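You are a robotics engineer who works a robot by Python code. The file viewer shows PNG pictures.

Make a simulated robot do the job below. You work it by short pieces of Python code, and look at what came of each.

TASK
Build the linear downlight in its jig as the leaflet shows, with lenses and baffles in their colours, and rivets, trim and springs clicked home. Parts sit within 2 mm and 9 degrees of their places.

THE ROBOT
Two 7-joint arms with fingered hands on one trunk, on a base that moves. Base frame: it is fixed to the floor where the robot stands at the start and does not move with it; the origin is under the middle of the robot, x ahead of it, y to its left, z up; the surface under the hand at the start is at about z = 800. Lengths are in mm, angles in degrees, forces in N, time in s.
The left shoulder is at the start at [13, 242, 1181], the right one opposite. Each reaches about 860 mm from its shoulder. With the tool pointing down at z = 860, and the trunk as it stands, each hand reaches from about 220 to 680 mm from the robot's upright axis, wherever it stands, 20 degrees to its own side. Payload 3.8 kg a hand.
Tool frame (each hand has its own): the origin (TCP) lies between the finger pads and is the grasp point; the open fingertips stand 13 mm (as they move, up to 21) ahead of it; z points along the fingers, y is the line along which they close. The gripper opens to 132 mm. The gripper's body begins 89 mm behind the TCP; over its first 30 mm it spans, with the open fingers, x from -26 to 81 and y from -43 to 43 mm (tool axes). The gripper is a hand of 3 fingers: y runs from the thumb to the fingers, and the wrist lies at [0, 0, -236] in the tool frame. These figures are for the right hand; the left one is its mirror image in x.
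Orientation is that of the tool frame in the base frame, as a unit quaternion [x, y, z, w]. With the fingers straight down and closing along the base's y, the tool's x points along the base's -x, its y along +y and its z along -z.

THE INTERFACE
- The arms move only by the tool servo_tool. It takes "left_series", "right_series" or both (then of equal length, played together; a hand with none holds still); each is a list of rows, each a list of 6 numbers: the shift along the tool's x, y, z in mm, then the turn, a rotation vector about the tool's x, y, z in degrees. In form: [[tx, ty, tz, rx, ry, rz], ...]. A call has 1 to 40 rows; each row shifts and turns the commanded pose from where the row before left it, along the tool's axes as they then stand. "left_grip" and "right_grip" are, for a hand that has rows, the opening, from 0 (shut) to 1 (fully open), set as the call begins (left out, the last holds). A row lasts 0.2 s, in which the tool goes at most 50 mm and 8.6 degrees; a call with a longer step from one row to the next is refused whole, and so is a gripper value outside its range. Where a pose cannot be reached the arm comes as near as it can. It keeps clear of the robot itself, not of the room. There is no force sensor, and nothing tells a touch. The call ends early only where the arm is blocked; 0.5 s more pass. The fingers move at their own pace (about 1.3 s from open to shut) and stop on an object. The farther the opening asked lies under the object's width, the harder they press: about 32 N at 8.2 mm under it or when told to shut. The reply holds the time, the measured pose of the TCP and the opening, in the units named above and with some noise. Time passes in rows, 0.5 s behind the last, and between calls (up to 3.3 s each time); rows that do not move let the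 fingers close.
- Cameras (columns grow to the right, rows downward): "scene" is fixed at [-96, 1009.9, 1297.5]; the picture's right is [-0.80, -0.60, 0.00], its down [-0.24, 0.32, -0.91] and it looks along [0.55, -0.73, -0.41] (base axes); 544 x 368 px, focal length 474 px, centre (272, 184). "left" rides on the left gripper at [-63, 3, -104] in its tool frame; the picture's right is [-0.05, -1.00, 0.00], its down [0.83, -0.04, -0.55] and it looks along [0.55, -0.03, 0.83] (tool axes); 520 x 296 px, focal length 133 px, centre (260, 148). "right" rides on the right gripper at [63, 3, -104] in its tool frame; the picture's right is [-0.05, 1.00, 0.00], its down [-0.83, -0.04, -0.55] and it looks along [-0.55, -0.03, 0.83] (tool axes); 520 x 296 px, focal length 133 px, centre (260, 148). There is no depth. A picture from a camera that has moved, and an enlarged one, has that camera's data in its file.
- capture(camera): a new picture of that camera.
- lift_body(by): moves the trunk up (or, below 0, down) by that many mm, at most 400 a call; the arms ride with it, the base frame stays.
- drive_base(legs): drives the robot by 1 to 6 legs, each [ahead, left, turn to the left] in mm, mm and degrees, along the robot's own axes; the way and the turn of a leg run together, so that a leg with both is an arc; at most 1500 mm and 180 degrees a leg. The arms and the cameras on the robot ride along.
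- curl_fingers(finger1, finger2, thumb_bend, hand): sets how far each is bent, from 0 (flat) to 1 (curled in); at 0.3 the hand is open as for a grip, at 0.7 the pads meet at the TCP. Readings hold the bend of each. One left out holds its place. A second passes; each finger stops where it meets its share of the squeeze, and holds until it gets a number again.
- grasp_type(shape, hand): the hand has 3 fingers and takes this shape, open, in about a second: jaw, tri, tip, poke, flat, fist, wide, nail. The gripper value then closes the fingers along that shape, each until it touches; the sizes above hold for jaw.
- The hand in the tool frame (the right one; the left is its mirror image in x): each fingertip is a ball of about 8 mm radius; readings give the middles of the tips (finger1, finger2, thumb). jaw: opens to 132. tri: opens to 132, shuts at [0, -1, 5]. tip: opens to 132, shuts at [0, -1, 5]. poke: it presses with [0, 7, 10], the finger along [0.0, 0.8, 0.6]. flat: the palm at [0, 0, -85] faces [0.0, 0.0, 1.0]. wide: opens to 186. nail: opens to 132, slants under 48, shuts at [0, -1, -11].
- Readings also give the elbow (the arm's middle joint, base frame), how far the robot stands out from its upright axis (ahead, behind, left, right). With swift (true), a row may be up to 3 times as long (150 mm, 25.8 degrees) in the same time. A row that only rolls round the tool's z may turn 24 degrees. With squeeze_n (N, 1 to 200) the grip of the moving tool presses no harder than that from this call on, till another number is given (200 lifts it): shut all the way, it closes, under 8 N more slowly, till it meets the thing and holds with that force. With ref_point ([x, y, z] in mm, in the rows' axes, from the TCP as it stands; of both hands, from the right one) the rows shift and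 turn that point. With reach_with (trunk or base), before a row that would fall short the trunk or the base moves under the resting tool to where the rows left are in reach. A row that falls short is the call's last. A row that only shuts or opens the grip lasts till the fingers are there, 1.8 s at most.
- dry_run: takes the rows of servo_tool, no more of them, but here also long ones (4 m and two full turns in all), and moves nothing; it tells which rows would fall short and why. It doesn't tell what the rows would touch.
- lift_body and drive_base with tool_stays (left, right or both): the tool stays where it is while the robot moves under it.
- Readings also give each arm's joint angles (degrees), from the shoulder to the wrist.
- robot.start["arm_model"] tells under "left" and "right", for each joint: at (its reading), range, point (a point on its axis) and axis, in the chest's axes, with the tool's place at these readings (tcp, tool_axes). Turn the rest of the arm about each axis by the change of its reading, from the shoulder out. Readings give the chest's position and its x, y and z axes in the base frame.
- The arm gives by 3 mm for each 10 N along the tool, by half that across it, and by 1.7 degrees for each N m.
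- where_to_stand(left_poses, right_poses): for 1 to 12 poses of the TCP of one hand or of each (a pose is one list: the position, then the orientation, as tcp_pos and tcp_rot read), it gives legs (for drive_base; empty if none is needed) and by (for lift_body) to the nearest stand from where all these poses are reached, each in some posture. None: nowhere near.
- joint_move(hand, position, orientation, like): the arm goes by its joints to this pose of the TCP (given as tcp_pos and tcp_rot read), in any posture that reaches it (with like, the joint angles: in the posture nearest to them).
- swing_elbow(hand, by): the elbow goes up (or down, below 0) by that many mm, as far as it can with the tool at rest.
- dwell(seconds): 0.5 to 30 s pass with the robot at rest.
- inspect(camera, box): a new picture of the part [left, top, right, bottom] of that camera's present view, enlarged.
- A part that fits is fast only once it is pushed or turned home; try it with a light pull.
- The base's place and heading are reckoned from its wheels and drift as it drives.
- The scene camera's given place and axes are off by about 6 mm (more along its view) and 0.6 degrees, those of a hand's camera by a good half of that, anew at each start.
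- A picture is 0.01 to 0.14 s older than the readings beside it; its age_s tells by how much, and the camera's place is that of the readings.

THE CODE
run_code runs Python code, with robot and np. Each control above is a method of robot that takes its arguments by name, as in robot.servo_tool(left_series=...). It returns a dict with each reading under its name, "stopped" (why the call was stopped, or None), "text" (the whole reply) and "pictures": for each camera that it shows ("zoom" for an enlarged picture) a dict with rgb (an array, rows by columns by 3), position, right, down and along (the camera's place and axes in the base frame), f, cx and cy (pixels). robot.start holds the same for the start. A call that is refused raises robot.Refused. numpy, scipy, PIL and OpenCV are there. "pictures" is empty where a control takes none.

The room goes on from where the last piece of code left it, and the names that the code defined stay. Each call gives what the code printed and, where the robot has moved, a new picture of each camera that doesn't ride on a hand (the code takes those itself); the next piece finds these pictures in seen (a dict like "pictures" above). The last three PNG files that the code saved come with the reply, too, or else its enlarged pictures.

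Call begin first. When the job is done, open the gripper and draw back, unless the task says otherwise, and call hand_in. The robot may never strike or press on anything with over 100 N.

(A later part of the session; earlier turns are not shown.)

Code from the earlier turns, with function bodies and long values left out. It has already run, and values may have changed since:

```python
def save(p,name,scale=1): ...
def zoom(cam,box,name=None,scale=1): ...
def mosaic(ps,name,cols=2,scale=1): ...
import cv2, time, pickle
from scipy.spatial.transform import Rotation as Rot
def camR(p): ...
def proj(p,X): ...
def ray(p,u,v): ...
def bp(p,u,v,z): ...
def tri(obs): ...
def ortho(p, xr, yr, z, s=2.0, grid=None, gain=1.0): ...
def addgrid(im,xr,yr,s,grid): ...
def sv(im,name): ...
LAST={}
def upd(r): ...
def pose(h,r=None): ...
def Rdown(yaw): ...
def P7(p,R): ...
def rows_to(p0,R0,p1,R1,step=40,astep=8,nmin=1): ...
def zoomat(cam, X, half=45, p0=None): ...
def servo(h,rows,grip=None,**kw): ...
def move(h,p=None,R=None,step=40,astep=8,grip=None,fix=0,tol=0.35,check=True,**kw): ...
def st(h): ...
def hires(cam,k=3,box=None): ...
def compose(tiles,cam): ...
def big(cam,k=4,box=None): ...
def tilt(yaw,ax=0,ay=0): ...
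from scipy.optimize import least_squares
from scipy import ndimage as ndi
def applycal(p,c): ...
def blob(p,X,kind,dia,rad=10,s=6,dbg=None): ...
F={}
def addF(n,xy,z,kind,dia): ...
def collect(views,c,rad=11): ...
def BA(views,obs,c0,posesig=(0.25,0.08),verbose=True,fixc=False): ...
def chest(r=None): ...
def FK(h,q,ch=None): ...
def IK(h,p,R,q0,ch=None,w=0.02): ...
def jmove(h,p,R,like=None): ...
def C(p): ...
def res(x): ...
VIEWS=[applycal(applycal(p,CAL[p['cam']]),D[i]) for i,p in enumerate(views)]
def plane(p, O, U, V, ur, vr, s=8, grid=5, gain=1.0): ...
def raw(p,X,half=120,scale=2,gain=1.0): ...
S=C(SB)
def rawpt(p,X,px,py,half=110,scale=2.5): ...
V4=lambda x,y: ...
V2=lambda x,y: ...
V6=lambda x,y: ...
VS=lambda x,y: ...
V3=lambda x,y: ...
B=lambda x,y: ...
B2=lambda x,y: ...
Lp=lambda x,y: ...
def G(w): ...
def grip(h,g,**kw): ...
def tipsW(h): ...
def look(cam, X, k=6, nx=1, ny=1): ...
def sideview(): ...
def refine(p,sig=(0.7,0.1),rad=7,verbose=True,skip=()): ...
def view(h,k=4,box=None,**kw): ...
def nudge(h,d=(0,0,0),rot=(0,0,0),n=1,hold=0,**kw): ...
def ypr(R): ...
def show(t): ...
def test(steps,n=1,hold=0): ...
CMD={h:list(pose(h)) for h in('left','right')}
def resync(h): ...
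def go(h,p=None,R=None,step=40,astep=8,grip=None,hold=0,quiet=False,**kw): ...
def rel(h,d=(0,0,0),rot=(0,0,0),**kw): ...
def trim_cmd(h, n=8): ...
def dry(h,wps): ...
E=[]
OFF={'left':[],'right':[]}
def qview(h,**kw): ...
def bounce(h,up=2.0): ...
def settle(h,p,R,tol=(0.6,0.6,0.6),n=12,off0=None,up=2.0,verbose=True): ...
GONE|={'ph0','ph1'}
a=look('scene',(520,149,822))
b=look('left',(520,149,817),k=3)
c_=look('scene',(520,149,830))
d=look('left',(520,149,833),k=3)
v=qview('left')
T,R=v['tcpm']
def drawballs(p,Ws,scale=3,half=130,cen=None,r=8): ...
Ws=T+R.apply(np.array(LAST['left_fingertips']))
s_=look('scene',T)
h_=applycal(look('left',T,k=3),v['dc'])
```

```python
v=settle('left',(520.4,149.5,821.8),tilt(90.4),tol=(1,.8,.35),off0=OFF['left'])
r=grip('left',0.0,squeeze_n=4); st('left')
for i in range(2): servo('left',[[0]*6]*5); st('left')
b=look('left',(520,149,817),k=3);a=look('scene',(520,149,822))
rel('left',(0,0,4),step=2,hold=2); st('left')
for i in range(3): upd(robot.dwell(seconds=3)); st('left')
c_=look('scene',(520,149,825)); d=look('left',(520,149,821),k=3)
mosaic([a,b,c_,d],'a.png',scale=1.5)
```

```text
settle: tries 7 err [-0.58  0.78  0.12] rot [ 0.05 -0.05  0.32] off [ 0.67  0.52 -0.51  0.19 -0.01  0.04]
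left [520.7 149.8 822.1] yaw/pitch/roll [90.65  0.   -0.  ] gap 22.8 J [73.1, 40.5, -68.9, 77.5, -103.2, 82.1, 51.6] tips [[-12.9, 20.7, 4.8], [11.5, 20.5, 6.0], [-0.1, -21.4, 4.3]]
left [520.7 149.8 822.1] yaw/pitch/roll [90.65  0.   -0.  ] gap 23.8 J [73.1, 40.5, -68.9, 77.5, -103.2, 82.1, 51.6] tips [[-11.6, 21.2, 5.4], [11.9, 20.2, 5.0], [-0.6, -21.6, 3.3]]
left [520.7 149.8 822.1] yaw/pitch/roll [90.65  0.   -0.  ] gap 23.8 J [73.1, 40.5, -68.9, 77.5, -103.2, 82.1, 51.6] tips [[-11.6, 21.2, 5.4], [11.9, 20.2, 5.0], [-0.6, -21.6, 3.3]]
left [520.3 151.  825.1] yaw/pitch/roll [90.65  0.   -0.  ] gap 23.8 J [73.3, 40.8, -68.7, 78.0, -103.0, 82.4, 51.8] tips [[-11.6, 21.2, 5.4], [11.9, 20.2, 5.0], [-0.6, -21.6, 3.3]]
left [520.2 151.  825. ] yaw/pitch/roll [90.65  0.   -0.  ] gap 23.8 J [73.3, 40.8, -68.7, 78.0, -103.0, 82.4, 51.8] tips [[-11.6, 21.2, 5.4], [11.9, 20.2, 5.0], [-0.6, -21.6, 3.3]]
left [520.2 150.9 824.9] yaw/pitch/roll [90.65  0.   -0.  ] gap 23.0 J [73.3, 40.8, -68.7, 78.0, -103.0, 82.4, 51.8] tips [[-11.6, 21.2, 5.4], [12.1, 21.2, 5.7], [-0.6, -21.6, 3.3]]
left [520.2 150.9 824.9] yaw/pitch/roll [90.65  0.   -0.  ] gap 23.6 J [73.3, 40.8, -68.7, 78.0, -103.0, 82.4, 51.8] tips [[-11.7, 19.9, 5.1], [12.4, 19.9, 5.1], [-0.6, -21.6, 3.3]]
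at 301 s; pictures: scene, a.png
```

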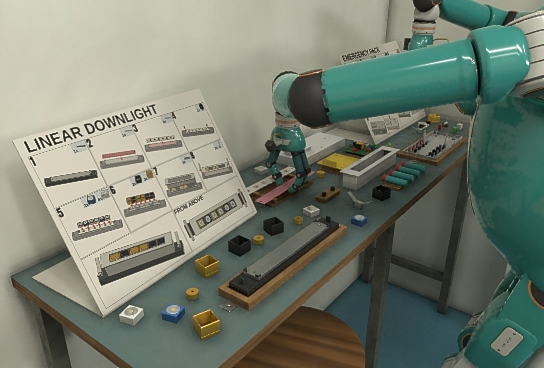

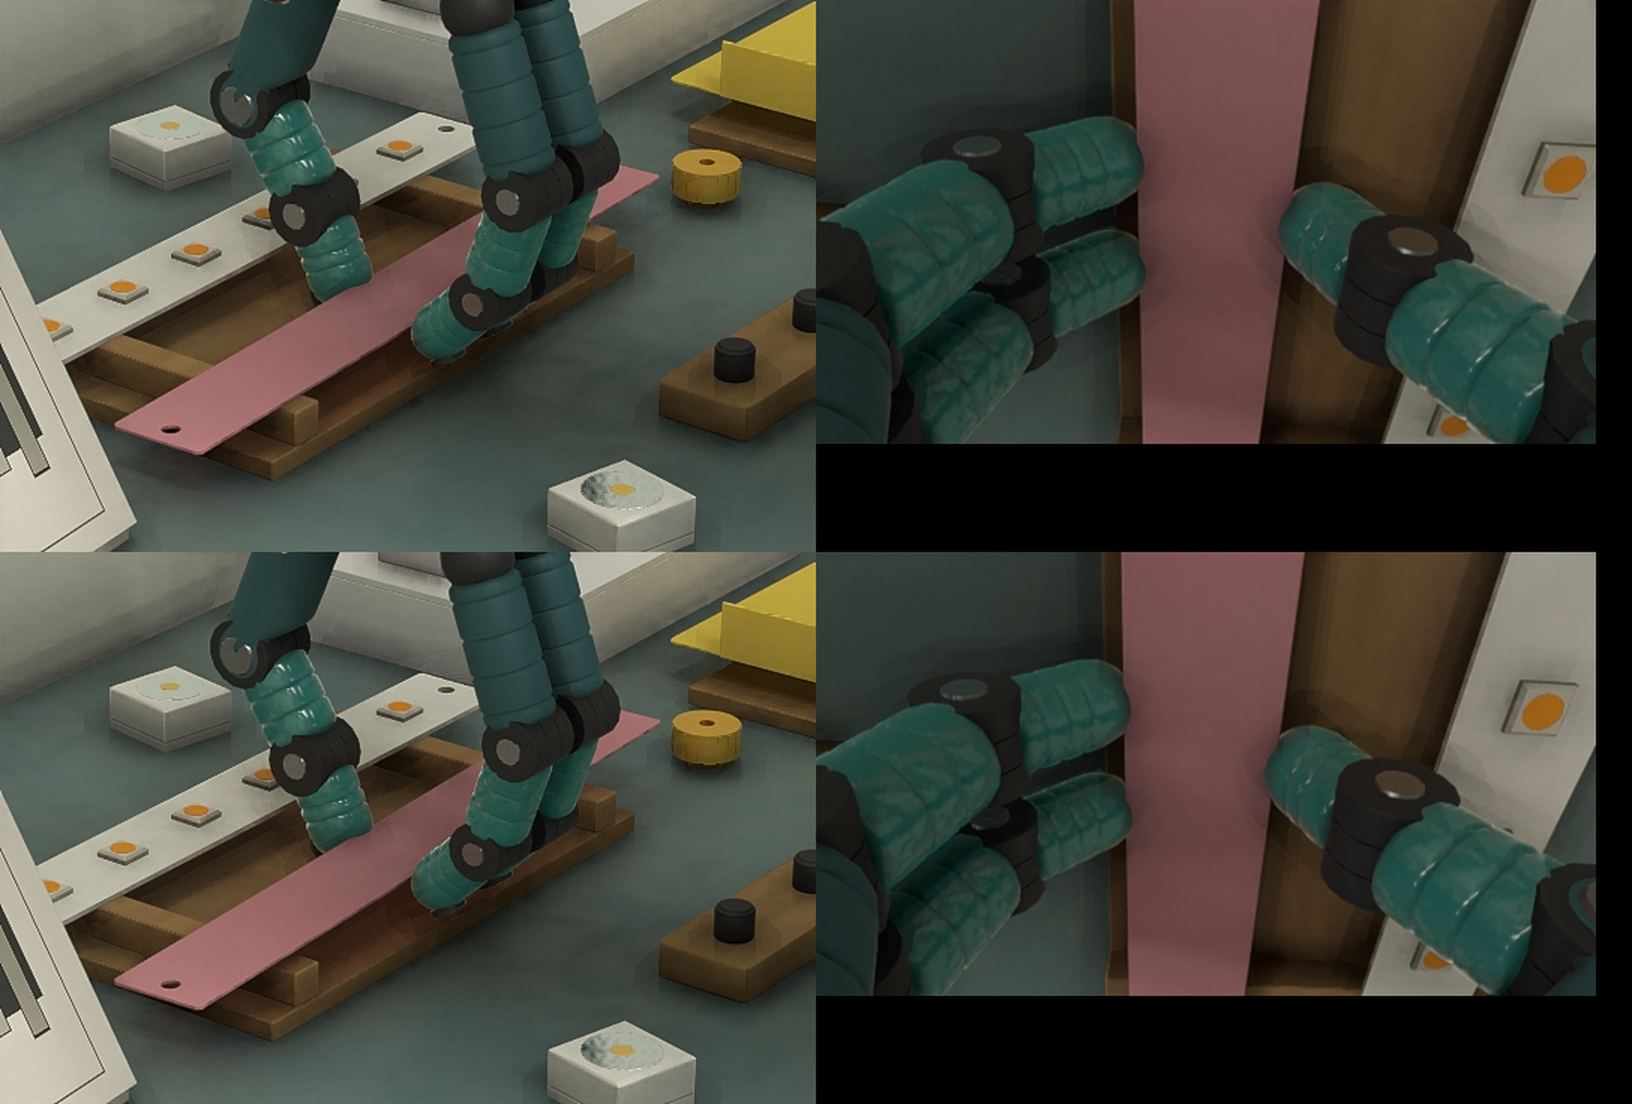

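```python
def rect_edges(a,b,z,cut=1.5):
    # rectangle half sizes a (x), b (y) at height z
    return [((a,-b+cut,z),(a,b-cut,z)),((-a,-b+cut,z),(-a,b-cut,z)),((-a+cut,b,z),(a-cut,b,z)),((-a+cut,-b,z),(a-cut,-b,z))]
def circ_edges(c,r,n=12):
    th=np.linspace(0,2*np.pi,n+1); P=[(c[0]+r*np.cos(t),c[1]+r*np.sin(t),c[2]) for t in th]
    k=1/np.cos(np.pi/n); P=[(c[0]+k*r*np.cos(t),c[1]+k*r*np.sin(t),c[2]) for t in th]
    return list(zip(P[:-1],P[1:]))
def samples(edges,ds):
    P=[];D=[]
    for A,B in edges:
        A=np.array(A,float);B=np.array(B,float);L=np.linalg.norm(B-A);n=max(1,int(L/ds))
        for t in (np.arange(n)+.5)/n: P.append(A+t*(B-A));D.append((B-A)/L)
    return np.array(P),np.array(D)
def fingermask(p):
    im=np.asarray(p['rgb']).astype(float); r,g,b=im[...,0],im[...,1],im[...,2]
    m=(g>1.55*r+4)&(b>1.35*r)&(g>0.85*b)
    return ndi.binary_dilation(ndi.binary_opening(m,iterations=1),iterations=4)
def edgefit(pics,edges,c0,R0,ds=2.0,sig=(3,3,3,3,3,3),wins=(3,2,1.2,.8),mingrad=0.04,verbose=True):
    edl=edges if isinstance(edges,dict) else {i:edges for i in range(len(pics))}
    SM={i:samples(e,ds) for i,e in edl.items()}
    c0=np.array(c0,float); x=np.zeros(6)
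    L=[np.log(cv2.GaussianBlur(np.asarray(p['rgb']).astype(np.float32),(0,0),0.7)+12) for p in pics]; FM=[fingermask(p) for p in pics]
    def world(x,P): return c0+x[:3]+(Rot.from_rotvec(x[3:],degrees=True)*R0).apply(P)
    for w in wins:
        data=[]
        for i,p in enumerate(pics):
            P,Dv=SM[i]; uv,dep=proj(p,world(x,P)); uv2,_=proj(p,world(x,P+.3*Dv)); t=uv2-uv; t/=np.linalg.norm(t,axis=1)[:,None]+1e-9; nrm=np.c_[-t[:,1],t[:,0]]
            ppm=p['f']/np.maximum(dep,1); H,W=L[i].shape[:2]
            ok=(dep>10)&(uv[:,0]>6)&(uv[:,0]<W-6)&(uv[:,1]>6)&(uv[:,1]<H-6)
            ok[ok]&=~FM[i][uv[ok,1].astype(int),uv[ok,0].astype(int)]
            idx=np.nonzero(ok)[0]
            if len(idx)==0: continue
            K=int(np.ceil(w*np.median(ppm[idx])))+2; s=np.arange(-K,K+.01,.5); prof=0
            for a in(-1.5,0,1.5):
                q=uv[idx,None,:]+s[None,:,None]*nrm[idx,None,:]+a*t[idx,None,:]-.5
                prof=prof+cv2.remap(L[i],q[...,0].astype(np.float32),q[...,1].astype(np.float32),cv2.INTER_LINEAR,borderMode=cv2.BORDER_REPLICATE)/3
            g=np.linalg.norm(prof[:,2:]-prof[:,:-2],axis=2); ss=s[1:-1]
            k=np.argmax(g*np.exp(-.5*(ss[None]/(w*ppm[idx,None]*.8))**2),1)
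            for _ in range(3):
                k=np.clip(k,1,len(ss)-2); ar=np.arange(len(k)); k=k+np.argmax(np.c_[g[ar,k-1],g[ar,k]+1e-9,g[ar,k+1]],1)-1
            good=(k>0)&(k<len(ss)-1); k=np.clip(k,1,len(ss)-2); g0,g1,g2=g[ar,k-1],g[ar,k],g[ar,k+1]
            off=ss[k]+.5*np.clip(.5*(g0-g2)/np.minimum(g0-2*g1+g2,-1e-9),-1,1); good&=g1>mingrad
            j=idx[good]; data.append((p,P[j],uv[j]+off[good,None]*nrm[j],nrm[j],ppm[j]))
        def res(x): return np.concatenate([((proj(p,world(x,P))[0]-U)*N).sum(1)/ppm/(0.12*max(w,1)) for p,P,U,N,ppm in data if len(P)])
        def full(x):
            r=res(x); return np.concatenate([np.sign(r)*np.sqrt(np.log1p(r*r)),x/np.array(sig)])
        s=least_squares(full,x); x=s.x
    c=c0+x[:3]; R=Rot.from_rotvec(x[3:],degrees=True)*R0
    if verbose:
        r=res(x)*.12; print('fit',c,'rxyz',R.as_euler('xyz',degrees=True),'n',[len(d[1]) for d in data],'inl',(np.abs(r)<.3).mean().round(2),'sd',np.sqrt(np.diag(np.linalg.pinv(s.jac.T@s.jac))))
    return c,R
def overlay(p,edges,c,R,scale=1.5,cen=None,half=None,gain=1.3,col=(255,0,0),more=()):
    if cen is None:
        im=cv2.resize(np.asarray(p['rgb']).astype(np.uint8),None,fx=scale,fy=scale,interpolation=cv2.INTER_CUBIC); im=np.clip(255*(im/255.)**(1/gain),0,255).astype(np.uint8); f=lambda uv:uv*scale-.5
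    else:
        im=raw(p,cen,half,scale,gain); uv0,_=proj(p,cen); f=lambda uv:(uv-.5-uv0+[half,.75*half])*scale
    for ed,c_,R_,cl in [(edges,c,R,col)]+list(more):
        P,_=samples(ed,1.5); uv,d=proj(p,np.array(c_)+R_.apply(P))
        for q,dd in zip(f(uv),d):
            if dd>10 and abs(q[0])<5000 and abs(q[1])<5000: cv2.circle(im,(int(q[0]*8),int(q[1]*8)),7,cl,-1,cv2.LINE_AA,3)
    return im
I3=Rot.identity()
PLATE=rect_edges(14,110,0)+circ_edges((0,103.4,0),2.4)+circ_edges((0,-103.4,0),2.4)
def handstrip(h,v):
    p=C(big(h,4,[195,0,325,222])); return applycal(p,v['dc'])
def inhand(v,c,R):
    T,Rt=v['tcpm']; return Rt.inv().apply(c-T),Rt.inv()*R
rel('left',(0,0,10),step=4,hold=2)
for k in range(2):
    v=qview('left'); hp=handstrip('left',v); sp_=look('scene',(520,149,830),nx=1,ny=1)
    c,R=edgefit([hp,sp_],PLATE,v['tcpm'][0]+[0,-1,-4.4],Rot.from_euler('z',0.6,degrees=True))
    ih=inhand(v,c,R); print('in hand',ih[0],(ih[1]*tilt(90)).as_rotvec(degrees=True),LAST['left_finger_gap'])
    if k==0: upd(robot.dwell(seconds=8))
mosaic([overlay(hp,PLATE,c,R,1),overlay(sp_,PLATE,c,R,2)],'a.png')
```

```text
fit [519.96 150.36 832.93] rxyz [-1.55 -0.62  1.08] n [202, 198] inl 0.85 sd [0.01 0.07 0.02 0.01 0.07 0.01]
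in hand [0.49 0.84 3.89] [ 0.67  1.54 -0.4 ] 23.6
fit [519.82 150.55 832.81] rxyz [-0.9  -0.93  0.52] n [201, 193] inl 0.89 sd [0.01 0.06 0.02 0.01 0.07 0.01]
in hand [0.32 0.87 4.1 ] [0.98 0.9  0.16] 23.8
at 311 s; pictures: scene
```

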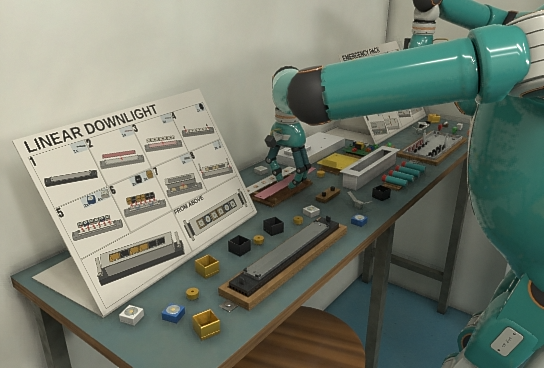

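```python
for k in range(5):
    upd(robot.dwell(seconds=1)); v=qview('left'); hp=handstrip('left',v); sp_=look('scene',(520,149,830),nx=1,ny=1)
    c,R=edgefit([hp,sp_],PLATE,c,R,verbose=False)
    ih=inhand(v,c,R); print('in hand',ih[0],(ih[1]*tilt(90)).as_rotvec(degrees=True),LAST['left_finger_gap'],LAST['left_fingertips'])
mosaic([overlay(hp,PLATE,c,R,1),overlay(sp_,PLATE,c,R,1.8)],'b.png')
```

```text
in hand [0.29 0.87 3.98] [0.98 0.91 0.16] 23.8 [[-11.7, 19.9, 5.1], [12.6, 20.6, 4.4], [-0.6, -21.6, 3.3]]
in hand [0.32 0.96 3.99] [0.99 0.9  0.15] 23.8 [[-11.7, 19.9, 5.1], [12.6, 20.6, 4.4], [-0.6, -21.6, 3.3]]
in hand [0.25 0.87 3.97] [1.02 0.92 0.16] 23.8 [[-11.7, 19.9, 5.1], [12.6, 20.6, 4.4], [-0.6, -21.6, 3.3]]
in hand [0.26 0.96 3.98] [1.02 0.91 0.16] 23.8 [[-11.7, 19.9, 5.1], [12.6, 20.6, 4.4], [-0.6, -21.6, 3.3]]
in hand [0.29 0.97 3.99] [1.   0.91 0.16] 23.8 [[-11.7, 19.9, 5.1], [12.6, 20.6, 4.4], [-0.6, -21.6, 3.3]]
at 319 s; pictures: scene, b.png
```

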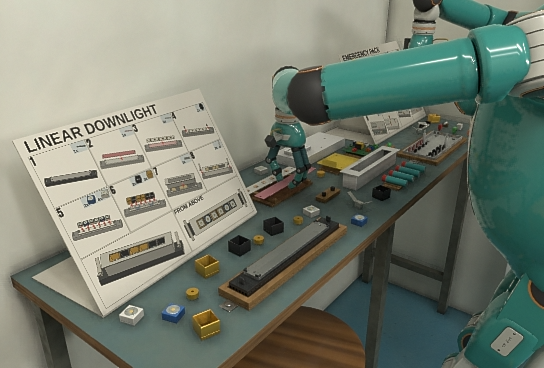

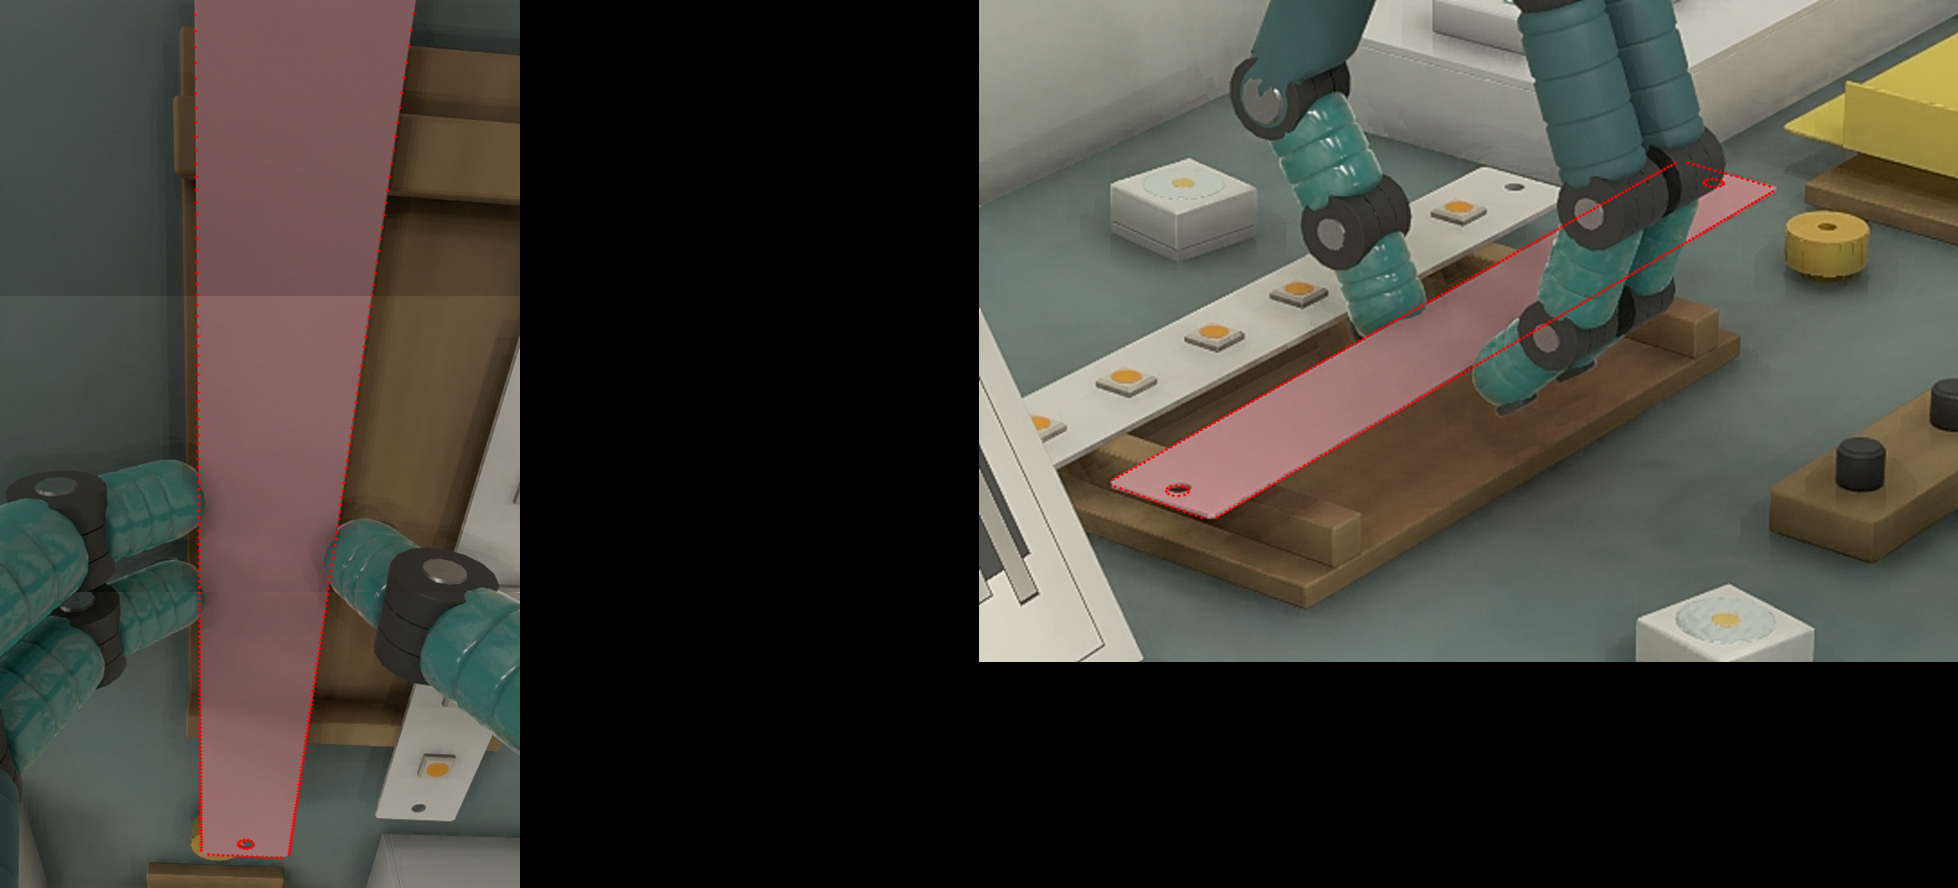

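```python
JC=np.array([339.79,388.75,832.55]); JR=Rot.from_euler('z',0.11,degrees=True)
def plate_edges(t):
    top=rect_edges(14,110,0); bot=rect_edges(14,110,-t); holes=circ_edges((0,103.4,0),2.4)+circ_edges((0,-103.4,0),2.4)
    return {0:[top[0],top[1],top[3]]+holes,1:[top[0],bot[1],bot[2],top[3]]+holes}
def toolfor(ih,c,R):
    Rt=R*ih[1].inv(); return c-Rt.apply(ih[0]),Rt
rel('left',(0,0,45),step=10)
go('left',(400,160,882),step=20)
T,Rt=toolfor(ih,JC+[0,0,30],JR)
go('left',T+[0,0,15],Rt,step=20); go('left',T,Rt,step=8,hold=2); st('left')
def measure_plate(t,ih,name=None):
    v=qview('left'); T,Rt=v['tcpm']; c0=T+Rt.apply(ih[0]); R0=Rt*ih[1]
    hp=handstrip('left',v); sp_=look('scene',c0,k=6,nx=2,ny=2); ed=plate_edges(t)
    c,R=edgefit([hp,sp_],ed,c0,R0,verbose=False,wins=(2,1.2,.7,.5))
    ih=inhand(v,c,R); ends=[JR.inv().apply(c+R.apply([0,s*110,-t])-JC) for s in(1,-1)]
    print('ends(+y,-y) rel pocket',ends[0]-[0,110,0],ends[1]+[0,110,0],'rot',(JR.inv()*R).as_rotvec(degrees=True),'inhand',ih[0],(ih[1]*tilt(90)).as_rotvec(degrees=True),'tcp-cmd',T-CMD['left'][0])
    if name: mosaic([overlay(hp,ed[0],c,R,1),overlay(sp_,ed[1],c,R,1.2)],name)
    return c,R,ih,v
c,R,ih,v=measure_plate(1,ih,'a.png')
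```

```text
left [341.9 389.8 866.9] yaw/pitch/roll [90.16  0.81  0.97] gap 23.8 J [52.2, 92.3, -62.6, 119.5, -94.8, 70.7, 42.2] tips [[-11.7, 19.9, 5.1], [12.0, 20.3, 4.8], [-0.6, -21.6, 3.3]]
ends(+y,-y) rel pocket [ 0.65 -0.47 29.21] [-0.03 -0.46 30.63] rot [-0.36  3.   -0.19] inhand [1.44 1.73 3.03] [-2.21  1.29  0.28] tcp-cmd [ 1.1   0.7  -0.02]
at 326 s; pictures: scene
```

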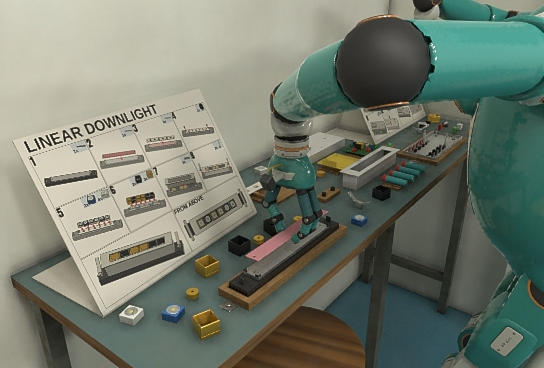

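```python
def hcat(ims,name,maxw=1800):
    ims=[np.asarray(p['rgb'] if isinstance(p,dict) else p).astype(np.uint8) for p in ims]
    h=max(i.shape[0] for i in ims); M=np.hstack([np.pad(i,((0,h-i.shape[0]),(0,0),(0,0))) for i in ims])
    if M.shape[1]>maxw: M=cv2.resize(M,None,fx=maxw/M.shape[1],fy=maxw/M.shape[1],interpolation=cv2.INTER_AREA)
    sv(M,name)
def measure_plate(t,ih,name=None):
    v=qview('left'); T,Rt=v['tcpm']; c0=T+Rt.apply(ih[0]); R0=Rt*ih[1]
    hp=handstrip('left',v); sp_=look('scene',c0,k=6,nx=2,ny=2); ed=plate_edges(t)
    c,R=edgefit([hp,sp_],ed,c0,R0,verbose=False,wins=(2,1.2,.7,.5))
    ih=inhand(v,c,R); ends=[JR.inv().apply(c+R.apply([0,s*110,-t])-JC) for s in(1,-1)]
    print('ends(+y,-y) rel pocket',ends[0]-[0,110,0],ends[1]+[0,110,0],'rot',(JR.inv()*R).as_rotvec(degrees=True),'inhand',ih[0],(ih[1]*tilt(90)).as_rotvec(degrees=True),'tcp-cmd',T-CMD['left'][0])
    if name: hcat([overlay(hp,ed[0],c,R,1),overlay(sp_,ed[1],c,R,1.9,cen=c+[0,10,-10],half=320)],name)
    return c,R,ih,v
c,R,ih,v=measure_plate(1,ih,'a.png')
v=view('left',2,[0,0,520,296])
```

```text
ends(+y,-y) rel pocket [ 0.68 -0.72 29.22] [ 0.01 -0.72 30.62] rot [-0.36  3.02 -0.18] inhand [1.74 1.74 3.03] [-2.21  1.26  0.28] tcp-cmd [ 1.13  0.75 -0.03]
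refine ['nut1', 'nut2', 'lw1'] res 0.02 tcp shift [-0.   -0.18 -0.04] rot [-0.02  0.01 -0.03]
at 327 s; pictures: scene, a.png
```

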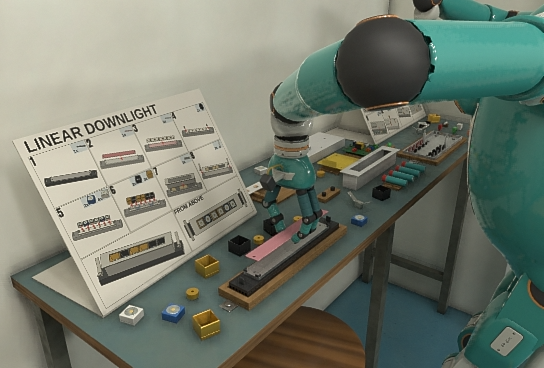

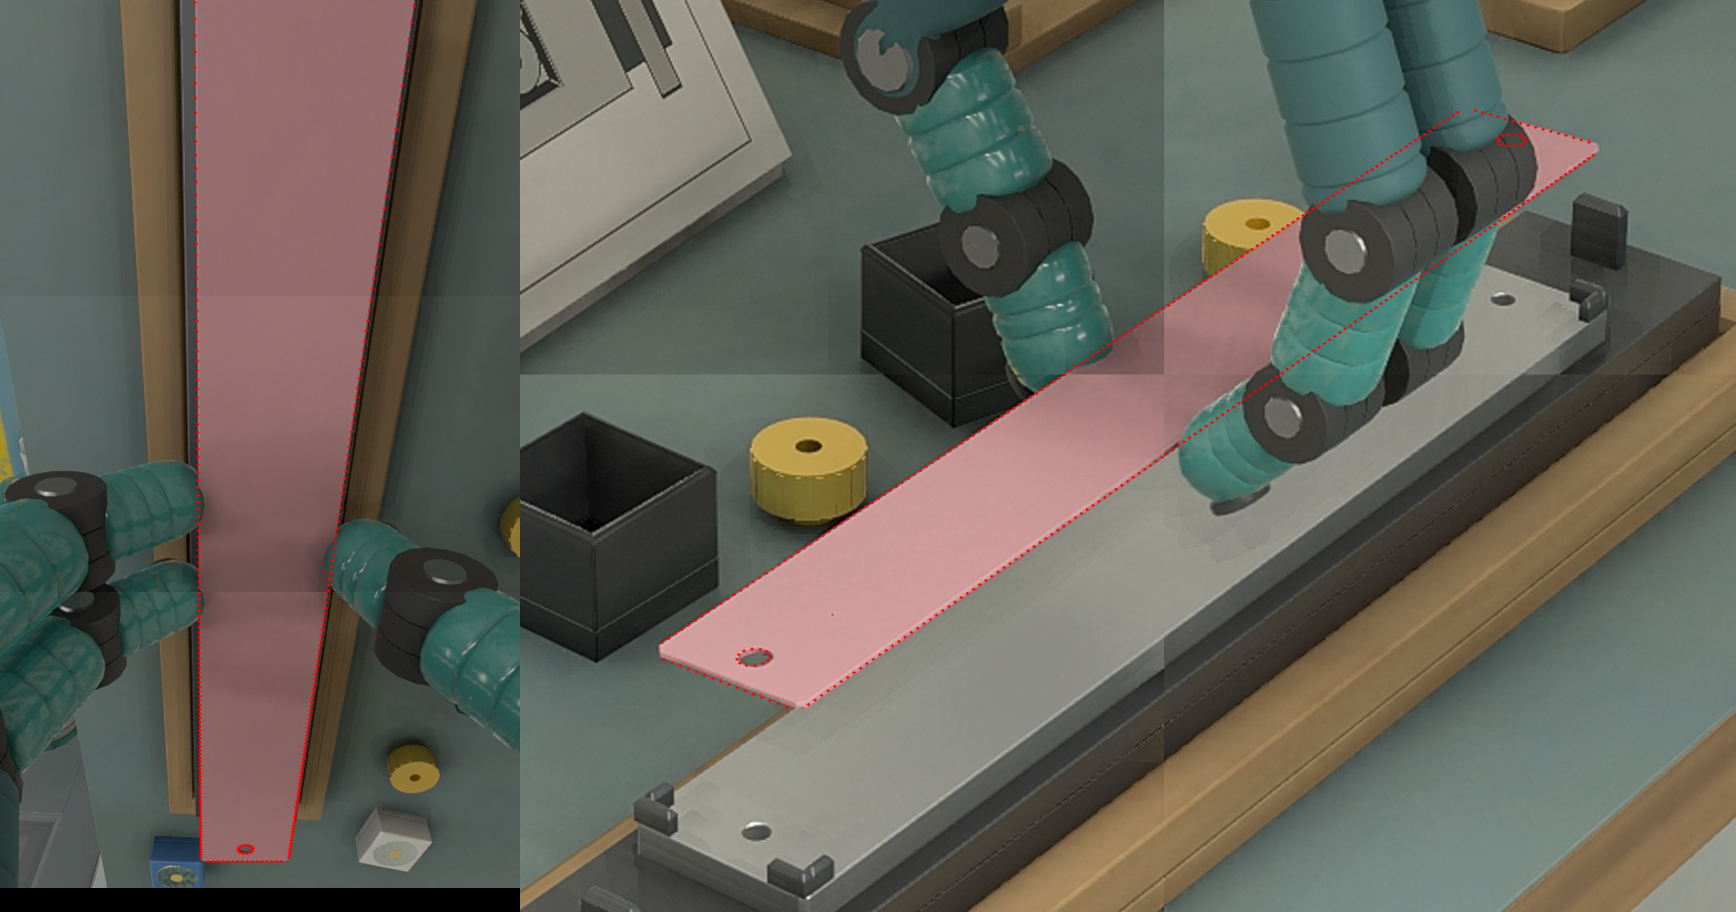

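```python
def Jw(P): return JC+JR.apply(np.array(P,float))
ims=[]
for i,z in [(22,-18),(26,-18)]:
    ims.append(plane(VIEWS[i],Jw((0,0,z)),JR.apply((0,-1,0)),JR.apply((1,0,0)),(-185,-95),(-45,45),8,5,1.4))
ims.append(plane(S,Jw((-34,0,0)),JR.apply((0,-1,0)),(0,0,1),(-180,-90),(-40,0),8,5,1.4))
ims.append(plane(S,Jw((0,158,0)),JR.apply((1,0,0)),(0,0,1),(-45,45),(-40,0),8,5,1.4))
ims[0]=plane(VIEWS[23],Jw((0,0,-18)),JR.apply((0,-1,0)),JR.apply((1,0,0)),(-185,-95),(-45,45),8,5,1.4)
ims[1]=plane(VIEWS[25],Jw((0,0,-18)),JR.apply((0,-1,0)),JR.apply((1,0,0)),(-185,-95),(-45,45),8,5,1.4)
sv(np.vstack([np.hstack(ims[:2]),np.hstack(ims[2:])]),'a.png')
```

```text
at 327 s; pictures: a.png
```

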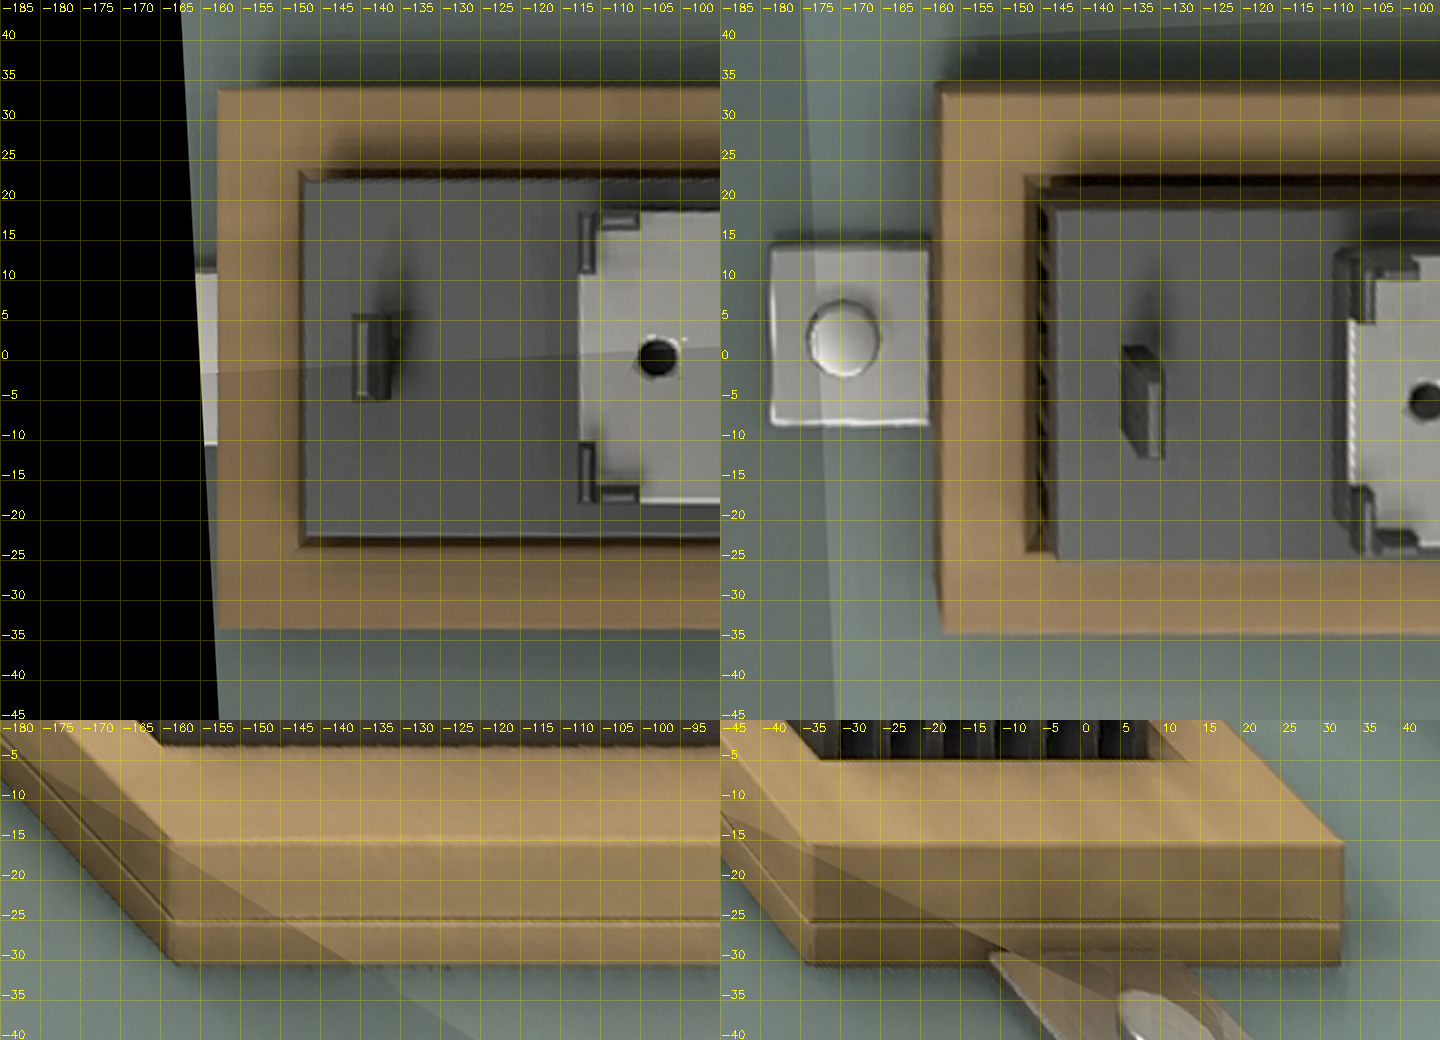

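```python
def find_edges(p,Wp,Wd,w,L=None,FM=None,mingrad=0.04):
    if L is None: L=np.log(cv2.GaussianBlur(np.asarray(p['rgb']).astype(np.float32),(0,0),0.7)+12); FM=fingermask(p)
    uv,dep=proj(p,Wp); uv2,_=proj(p,Wp+.3*Wd); t=uv2-uv; t/=np.linalg.norm(t,axis=1)[:,None]+1e-9; nrm=np.c_[-t[:,1],t[:,0]]
    ppm=p['f']/np.maximum(dep,1); H,W=L.shape[:2]
    ok=(dep>10)&(uv[:,0]>6)&(uv[:,0]<W-6)&(uv[:,1]>6)&(uv[:,1]<H-6)
    ok[ok]&=~FM[uv[ok,1].astype(int),uv[ok,0].astype(int)]
    idx=np.nonzero(ok)[0]
    if len(idx)==0: return idx,np.zeros((0,2)),np.zeros((0,2)),np.zeros(0)
    K=int(np.ceil(w*np.median(ppm[idx])))+2; s=np.arange(-K,K+.01,.5); prof=0
    for a in(-1.5,0,1.5):
        q=uv[idx,None,:]+s[None,:,None]*nrm[idx,None,:]+a*t[idx,None,:]-.5
        prof=prof+cv2.remap(L,q[...,0].astype(np.float32),q[...,1].astype(np.float32),cv2.INTER_LINEAR,borderMode=cv2.BORDER_REPLICATE)/3
    g=np.linalg.norm(prof[:,2:]-prof[:,:-2],axis=2); ss=s[1:-1]
    k=np.argmax(g*np.exp(-.5*(ss[None]/(w*ppm[idx,None]*.8))**2),1); ar=np.arange(len(k))
    for _ in range(3):
        k=np.clip(k,1,len(ss)-2); k=k+np.argmax(np.c_[g[ar,k-1],g[ar,k]+1e-9,g[ar,k+1]],1)-1
    good=(k>0)&(k<len(ss)-1); k=np.clip(k,1,len(ss)-2); g0,g1,g2=g[ar,k-1],g[ar,k],g[ar,k+1]
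    off=ss[k]+.5*np.clip(.5*(g0-g2)/np.minimum(g0-2*g1+g2,-1e-9),-1,1); good&=g1>mingrad
    j=idx[good]; return j,uv[j]+off[good,None]*nrm[j],nrm[j],ppm[j]
def fitline(A,B,pics,wins=(3,1.5,.8),fixz=False):
    A=np.array(A,float);B=np.array(B,float); d=(B-A)/np.linalg.norm(B-A); e1=np.cross([0,0,1],d); x=np.zeros(3); t=np.linspace(0,1,int(np.linalg.norm(B-A)/3))[:,None]
    f=lambda x:A+t*(B-A)+((1-t)*x[0]+t*x[1])*e1+[0,0,x[2]]
    for w in wins:
        data=[(p,)+find_edges(p,f(x),np.tile(d,(len(t),1)),w) for p in pics]
        def res(x):
            r=np.concatenate([((proj(p,f(x)[j])[0]-U)*N).sum(1)/ppm/(.15*max(w,1)) for p,j,U,N,ppm in data if len(j)]); return np.r_[np.sign(r)*np.sqrt(np.log1p(r*r)),x/[3,3,.01 if fixz else 2]]
        x=least_squares(res,x).x
    print('line',f(x)[0],f(x)[-1],[(len(j),round(float(np.median(((proj(p,f(x)[j])[0]-U)*N).sum(1)/ppm)),2)) for p,j,U,N,ppm in data if len(j)])
    return f(x)[0],f(x)[-1]
top=[VIEWS[i] for i in(21,22,23,24,27,28,0)]
LINES=[]
LINES.append(fitline(Jw((33.4,-150,-16.2)),Jw((33.4,150,-16.2)),top,fixz=True))
LINES.append(fitline(Jw((-33.4,-150,-16.2)),Jw((-33.4,150,-16.2)),top+[VIEWS[25],VIEWS[26]]))
LINES.append(fitline(Jw((-30,-157.3,-16.2)),Jw((30,-157.3,-16.2)),[VIEWS[i] for i in(21,22,28,26)],fixz=True))
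LINES.append(fitline((264,0,800.5),(264,700,800.5),top+[VIEWS[i] for i in(25,26,17,18,15,4)],wins=(5,3,1.5,.8)))
```

```text
line [373.64 238.81 816.35] [373.21 538.81 816.35] [(36, -0.06), (66, -0.02), (100, -0.07), (100, 0.0), (34, 0.02), (86, 0.07), (75, 0.06)]
line [306.65 238.69 816.78] [306.14 538.69 816.78] [(35, 0.01), (65, 0.01), (100, -0.04), (100, 0.04), (35, 0.02), (87, 0.04), (54, -0.1), (100, -0.02), (100, 0.01)]
line [310.09 231.24 816.35] [370.09 231.22 816.35] [(20, 0.1), (20, -0.05), (20, -0.05)]
line [265.59   0.   800.23] [264.49 700.   800.23] [(108, -0.11), (138, 0.05), (148, 0.06), (136, 0.06), (91, -0.04), (140, -0.04), (195, 0.0), (167, 0.07), (62, -0.06), (105, -0.09), (84, 0.0), (65, 0.03)]
at 327 s; pictures: none, as the robot has not moved
```

```python
def refine(p,sig=(1.0,0.12),rad=7,verbose=True,skip=(),lines=True):
    ob=[]
    for n,(X,k,d) in F.items():
        if n in GONE or n in skip: continue
        b=blob(p,X,k,d,rad)
        if b is not None and np.linalg.norm(b[1]-X)<3: ob.append((n,b[0]))
    Xs=np.array([F[n][0] for n,_ in ob]).reshape(-1,3); U=np.array([u for _,u in ob]).reshape(-1,2)
    kk=max(p['f']/533,0.8)
    o=np.array(p['position']); use=[]
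    if lines and LINES:
        if o[0]<371: use.append(LINES[0])
        if o[0]>309: use.append(LINES[1])
        if o[1]>235: use.append(LINES[2])
        if o[0]>268: use.append(LINES[3])
    x=np.zeros(6); data=None
    def full(c):
        q=applycal(p,c); r=[((proj(q,Xs)[0]-U)/(0.25*kk)).ravel()] if len(ob) else []
        if data is not None and len(data[0]):
            P,Ue,N=data; e=((proj(q,P)[0]-Ue)*N).sum(1)/(0.3*kk); r.append(.45*np.sign(e)*np.sqrt(np.log1p(e*e)))
        return np.concatenate(r+[c[:3]/sig[0],c[3:]/sig[1]])
    x=least_squares(full,x,loss='soft_l1').x
    if use:
        Wp,Wd=samples(use,4.); L=np.log(cv2.GaussianBlur(np.asarray(p['rgb']).astype(np.float32),(0,0),0.7)+12); FM=fingermask(p)
        for w in(2,1):
            j,Ue,N,ppm=find_edges(applycal(p,x),Wp,Wd,w,L,FM); data=(Wp[j],Ue,N)
            s=least_squares(full,x,loss='soft_l1'); x=s.x
    q=applycal(p,x); q['dc']=x
    if 'tcp' in p:
        T,R=p['tcp']; R0=camR(p); R1=camR(q)
        q['tcpm']=(q['position']+R1@R0.T@(T-p['position']),Rot.from_matrix(R1@R0.T)*R); q['shift']=q['tcpm'][0]-T
    q['nlm']=len(ob)
    if verbose: print('refine',[n for n,_ in ob],0 if data is None else len(data[0]),'res',np.abs(full(x)[:2*len(ob)]*.25*kk).max().round(2) if ob else None,'tcp shift',q.get('shift'),'rot',x[3:])
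    return q
def qview(h,verbose=False,**kw): return view(h,3,[0,0,520,197],verbose=verbose,sig=(1.2,0.12),**kw)
v=view('left',4); v=qview('left',True)
c,R,ih,v=measure_plate(1,ih)
sv(v['rgb'],'a.png')
```

```text
refine ['led0', 'nut1', 'nut2', 'lw1', 'lb1'] 164 res 0.52 tcp shift [-0.29 -0.36  0.2 ] rot [ 0.06  0.08 -0.09]
refine ['nut1', 'nut2'] 128 res 0.11 tcp shift [-0.17 -0.28  0.22] rot [ 0.08  0.08 -0.11]
ends(+y,-y) rel pocket [ 0.25 -0.73 29.63] [-0.02 -0.72 30.77] rot [-0.3   3.02 -0.08] inhand [1.63 1.64 3.26] [-2.2   1.34  0.3 ] tcp-cmd [0.81 0.63 0.49]
at 329 s; pictures: scene, a.png
```

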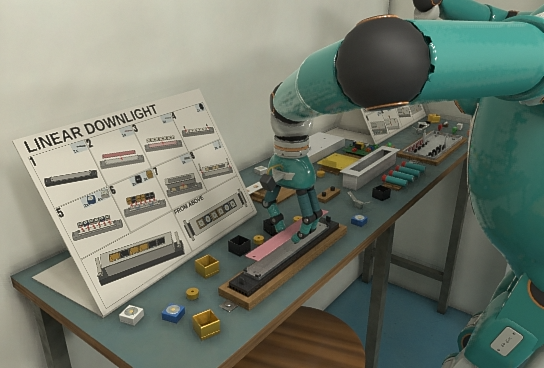

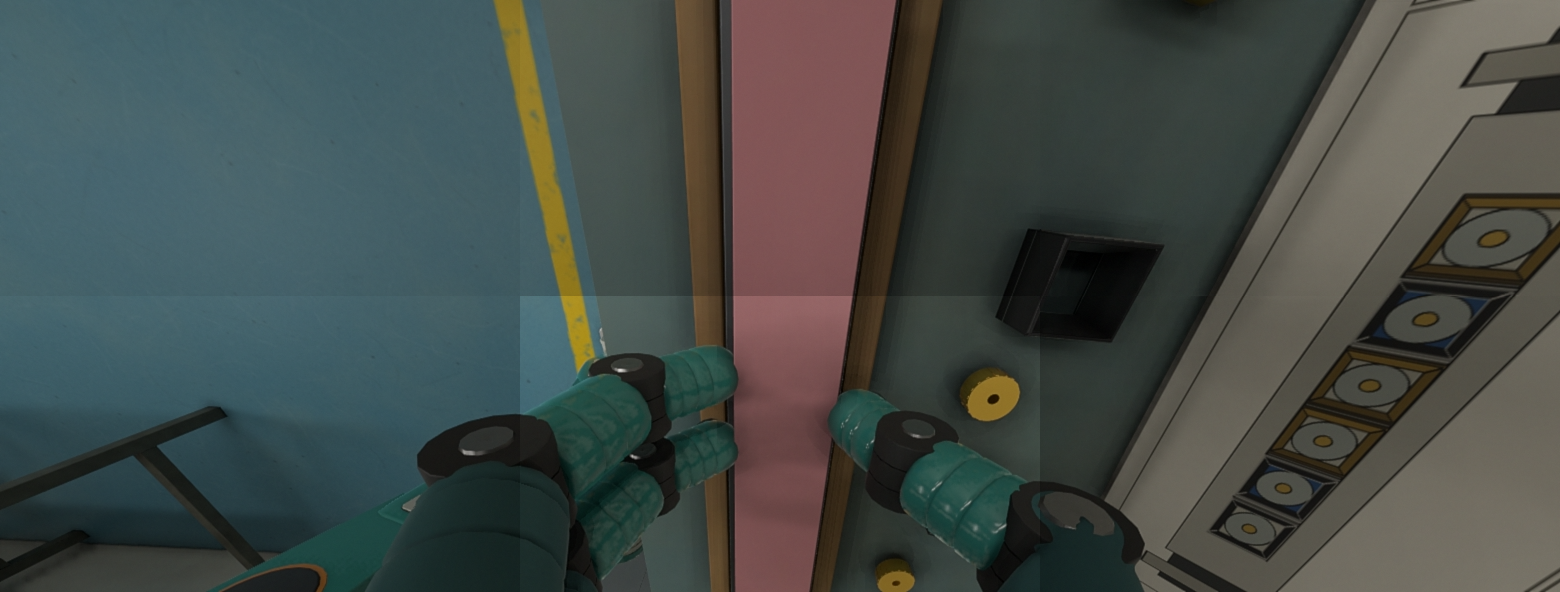

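```python
def aim_part(ih,h,E,Rp=None,dxy=(0,0)):
    T,Rt=toolfor(ih,Jw((dxy[0],dxy[1],h)),Rp or JR); m=np.mean(E,0)
    return T-m[:3],Rot.from_rotvec(-m[3:],degrees=True)*Rt
def offs(v,h='left'): return np.r_[v['tcpm'][0]-CMD[h][0],(v['tcpm'][1]*CMD[h][1].inv()).as_rotvec(degrees=True)]
E=[offs(v),np.r_[.6,.5,0,0,0,0]]
Rp=JR*Rot.from_euler('y',1.0,degrees=True)
for hgt in (20,14,11):
    go('left',*aim_part(ih,hgt,E,Rp),step=4,hold=2)
    c,R,ih,v=measure_plate(1,ih,'a.png'); E.append(offs(v))
st('left')
```

```text
ends(+y,-y) rel pocket [-0.47  0.53 19.97] [-0.5   0.53 20.44] rot [-0.12  1.31 -0.01] inhand [0.93 1.56 1.81] [-2.22  1.23  0.13] tcp-cmd [ 0.22  0.43 -0.03]
ends(+y,-y) rel pocket [-1.    2.34 14.7 ] [-1.    2.34 13.68] rot [0.27 0.97 0.  ] inhand [-2.49  1.59  1.74] [-2.39  1.12  0.16] tcp-cmd [-0.41 -0.57  1.19]
ends(+y,-y) rel pocket [ 1.59 -2.81  7.92] [ 0.97 -2.8  10.41] rot [-0.65  1.07 -0.17] inhand [0.3  1.78 3.66] [-2.47  2.12  0.32] tcp-cmd [1.74 0.19 1.57]
left [341.6 387.5 846. ] yaw/pitch/roll [90.18 -1.29  1.46] gap 23.9 J [49.8, 91.0, -63.6, 120.1, -100.0, 67.3, 44.7] tips [[-11.7, 19.9, 5.1], [12.0, 20.3, 4.8], [-0.6, -21.6, 3.3]]
at 333 s; pictures: scene, a.png
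```

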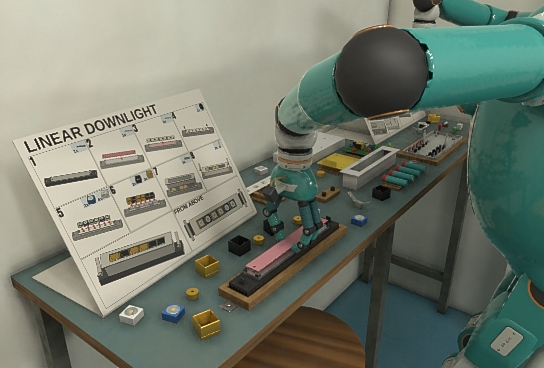

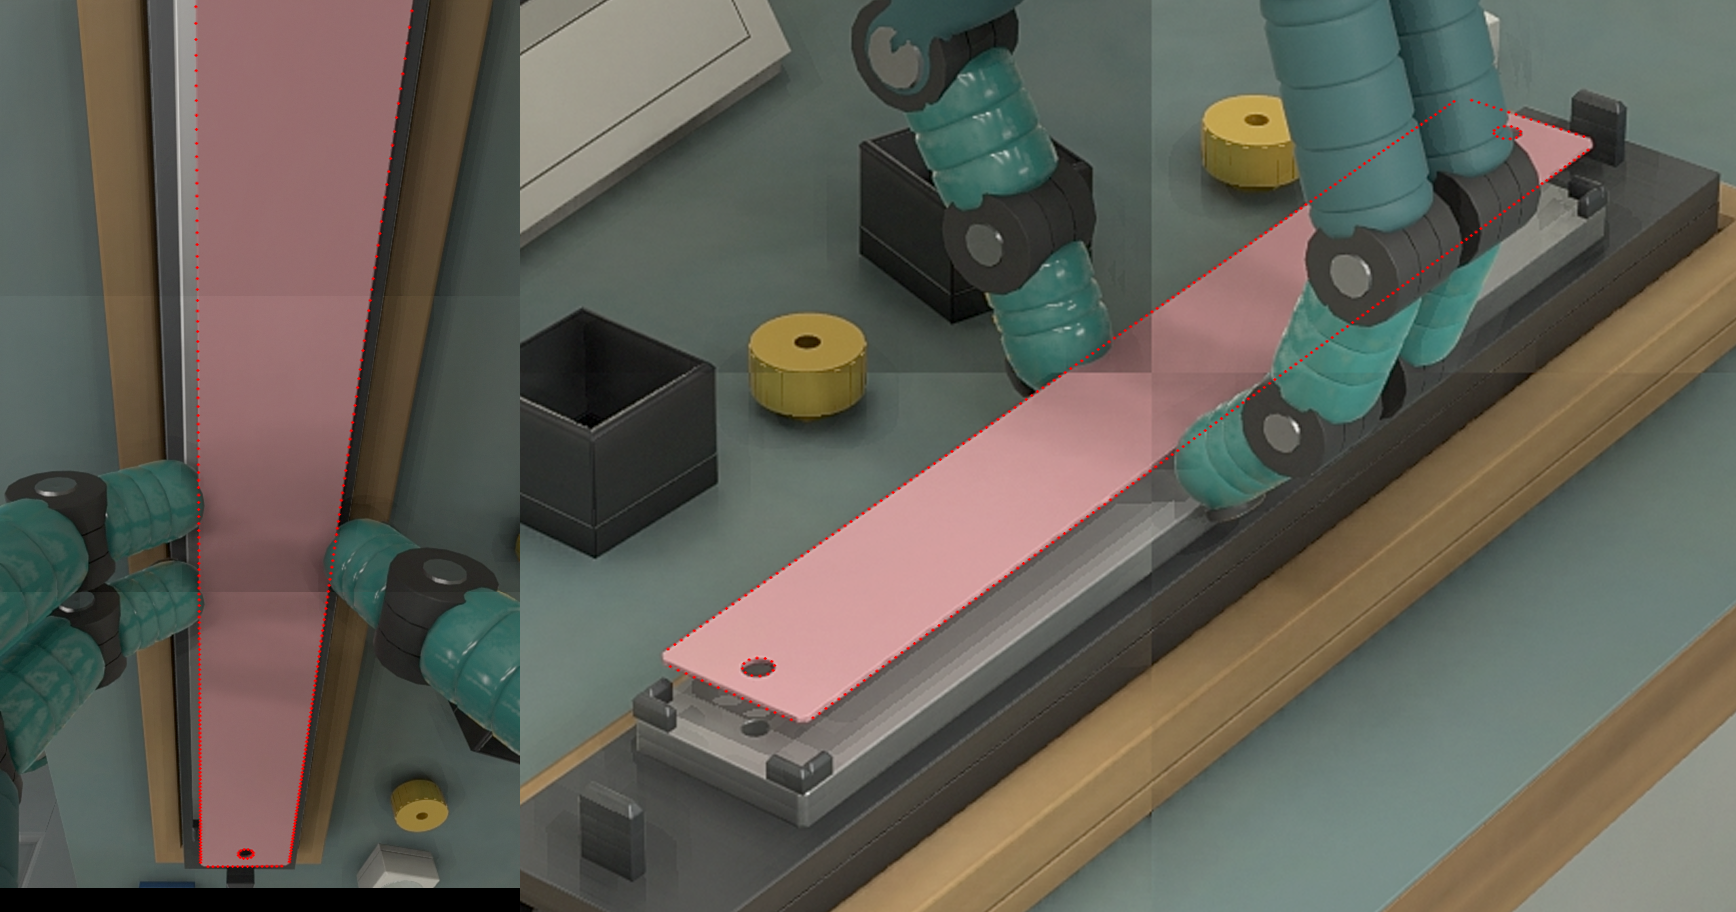

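```python
rel('left',(0,0,4),step=4)
resync('right')
print(dry('right',[((360,-50,980),tilt(45)),((340,150,900),tilt(90))]))
go('right',(360,-50,980),tilt(45)); go('right',(340,150,900),tilt(90),hold=2); st('right'); st('left')
vr=view('right',4,[0,0,520,296],skip=('hh0','hh1'))
sv(cv2.resize(vr['rgb'],None,fx=.75,fy=.75,interpolation=cv2.INTER_AREA),'a.png')
```

```text
every row is in reach
go: off by [-1.5 -2.9 -2.7] [-0.08  0.08  0.16]
right [338.5 147.1 897.3] yaw/pitch/roll [90.16  0.08 -0.08] gap 131.6 J [89.4, 6.3, -72.5, 84.2, 79.0, -91.0, -85.8] tips [[12.1, 74.4, 4.8], [-11.8, 74.4, 5.7], [0.0, -75.1, 4.4]]
left [340.9 385.7 849.2] yaw/pitch/roll [90.18 -1.29  1.46] gap 23.9 J [50.0, 91.4, -63.3, 120.4, -99.5, 67.7, 44.6] tips [[-11.7, 19.9, 5.1], [12.0, 20.3, 4.8], [-0.6, -21.6, 3.3]]
refine ['led0', 'led1', 'led2', 'led3', 'led4', 'led5', 'bh0', 'bh1', 'nut1', 'lw1', 'lwB', 'lb1'] 257 res 0.27 tcp shift [-0.5   1.07  0.65] rot [-0.18  0.03 -0.11]
at 338 s; pictures: scene, a.png
```

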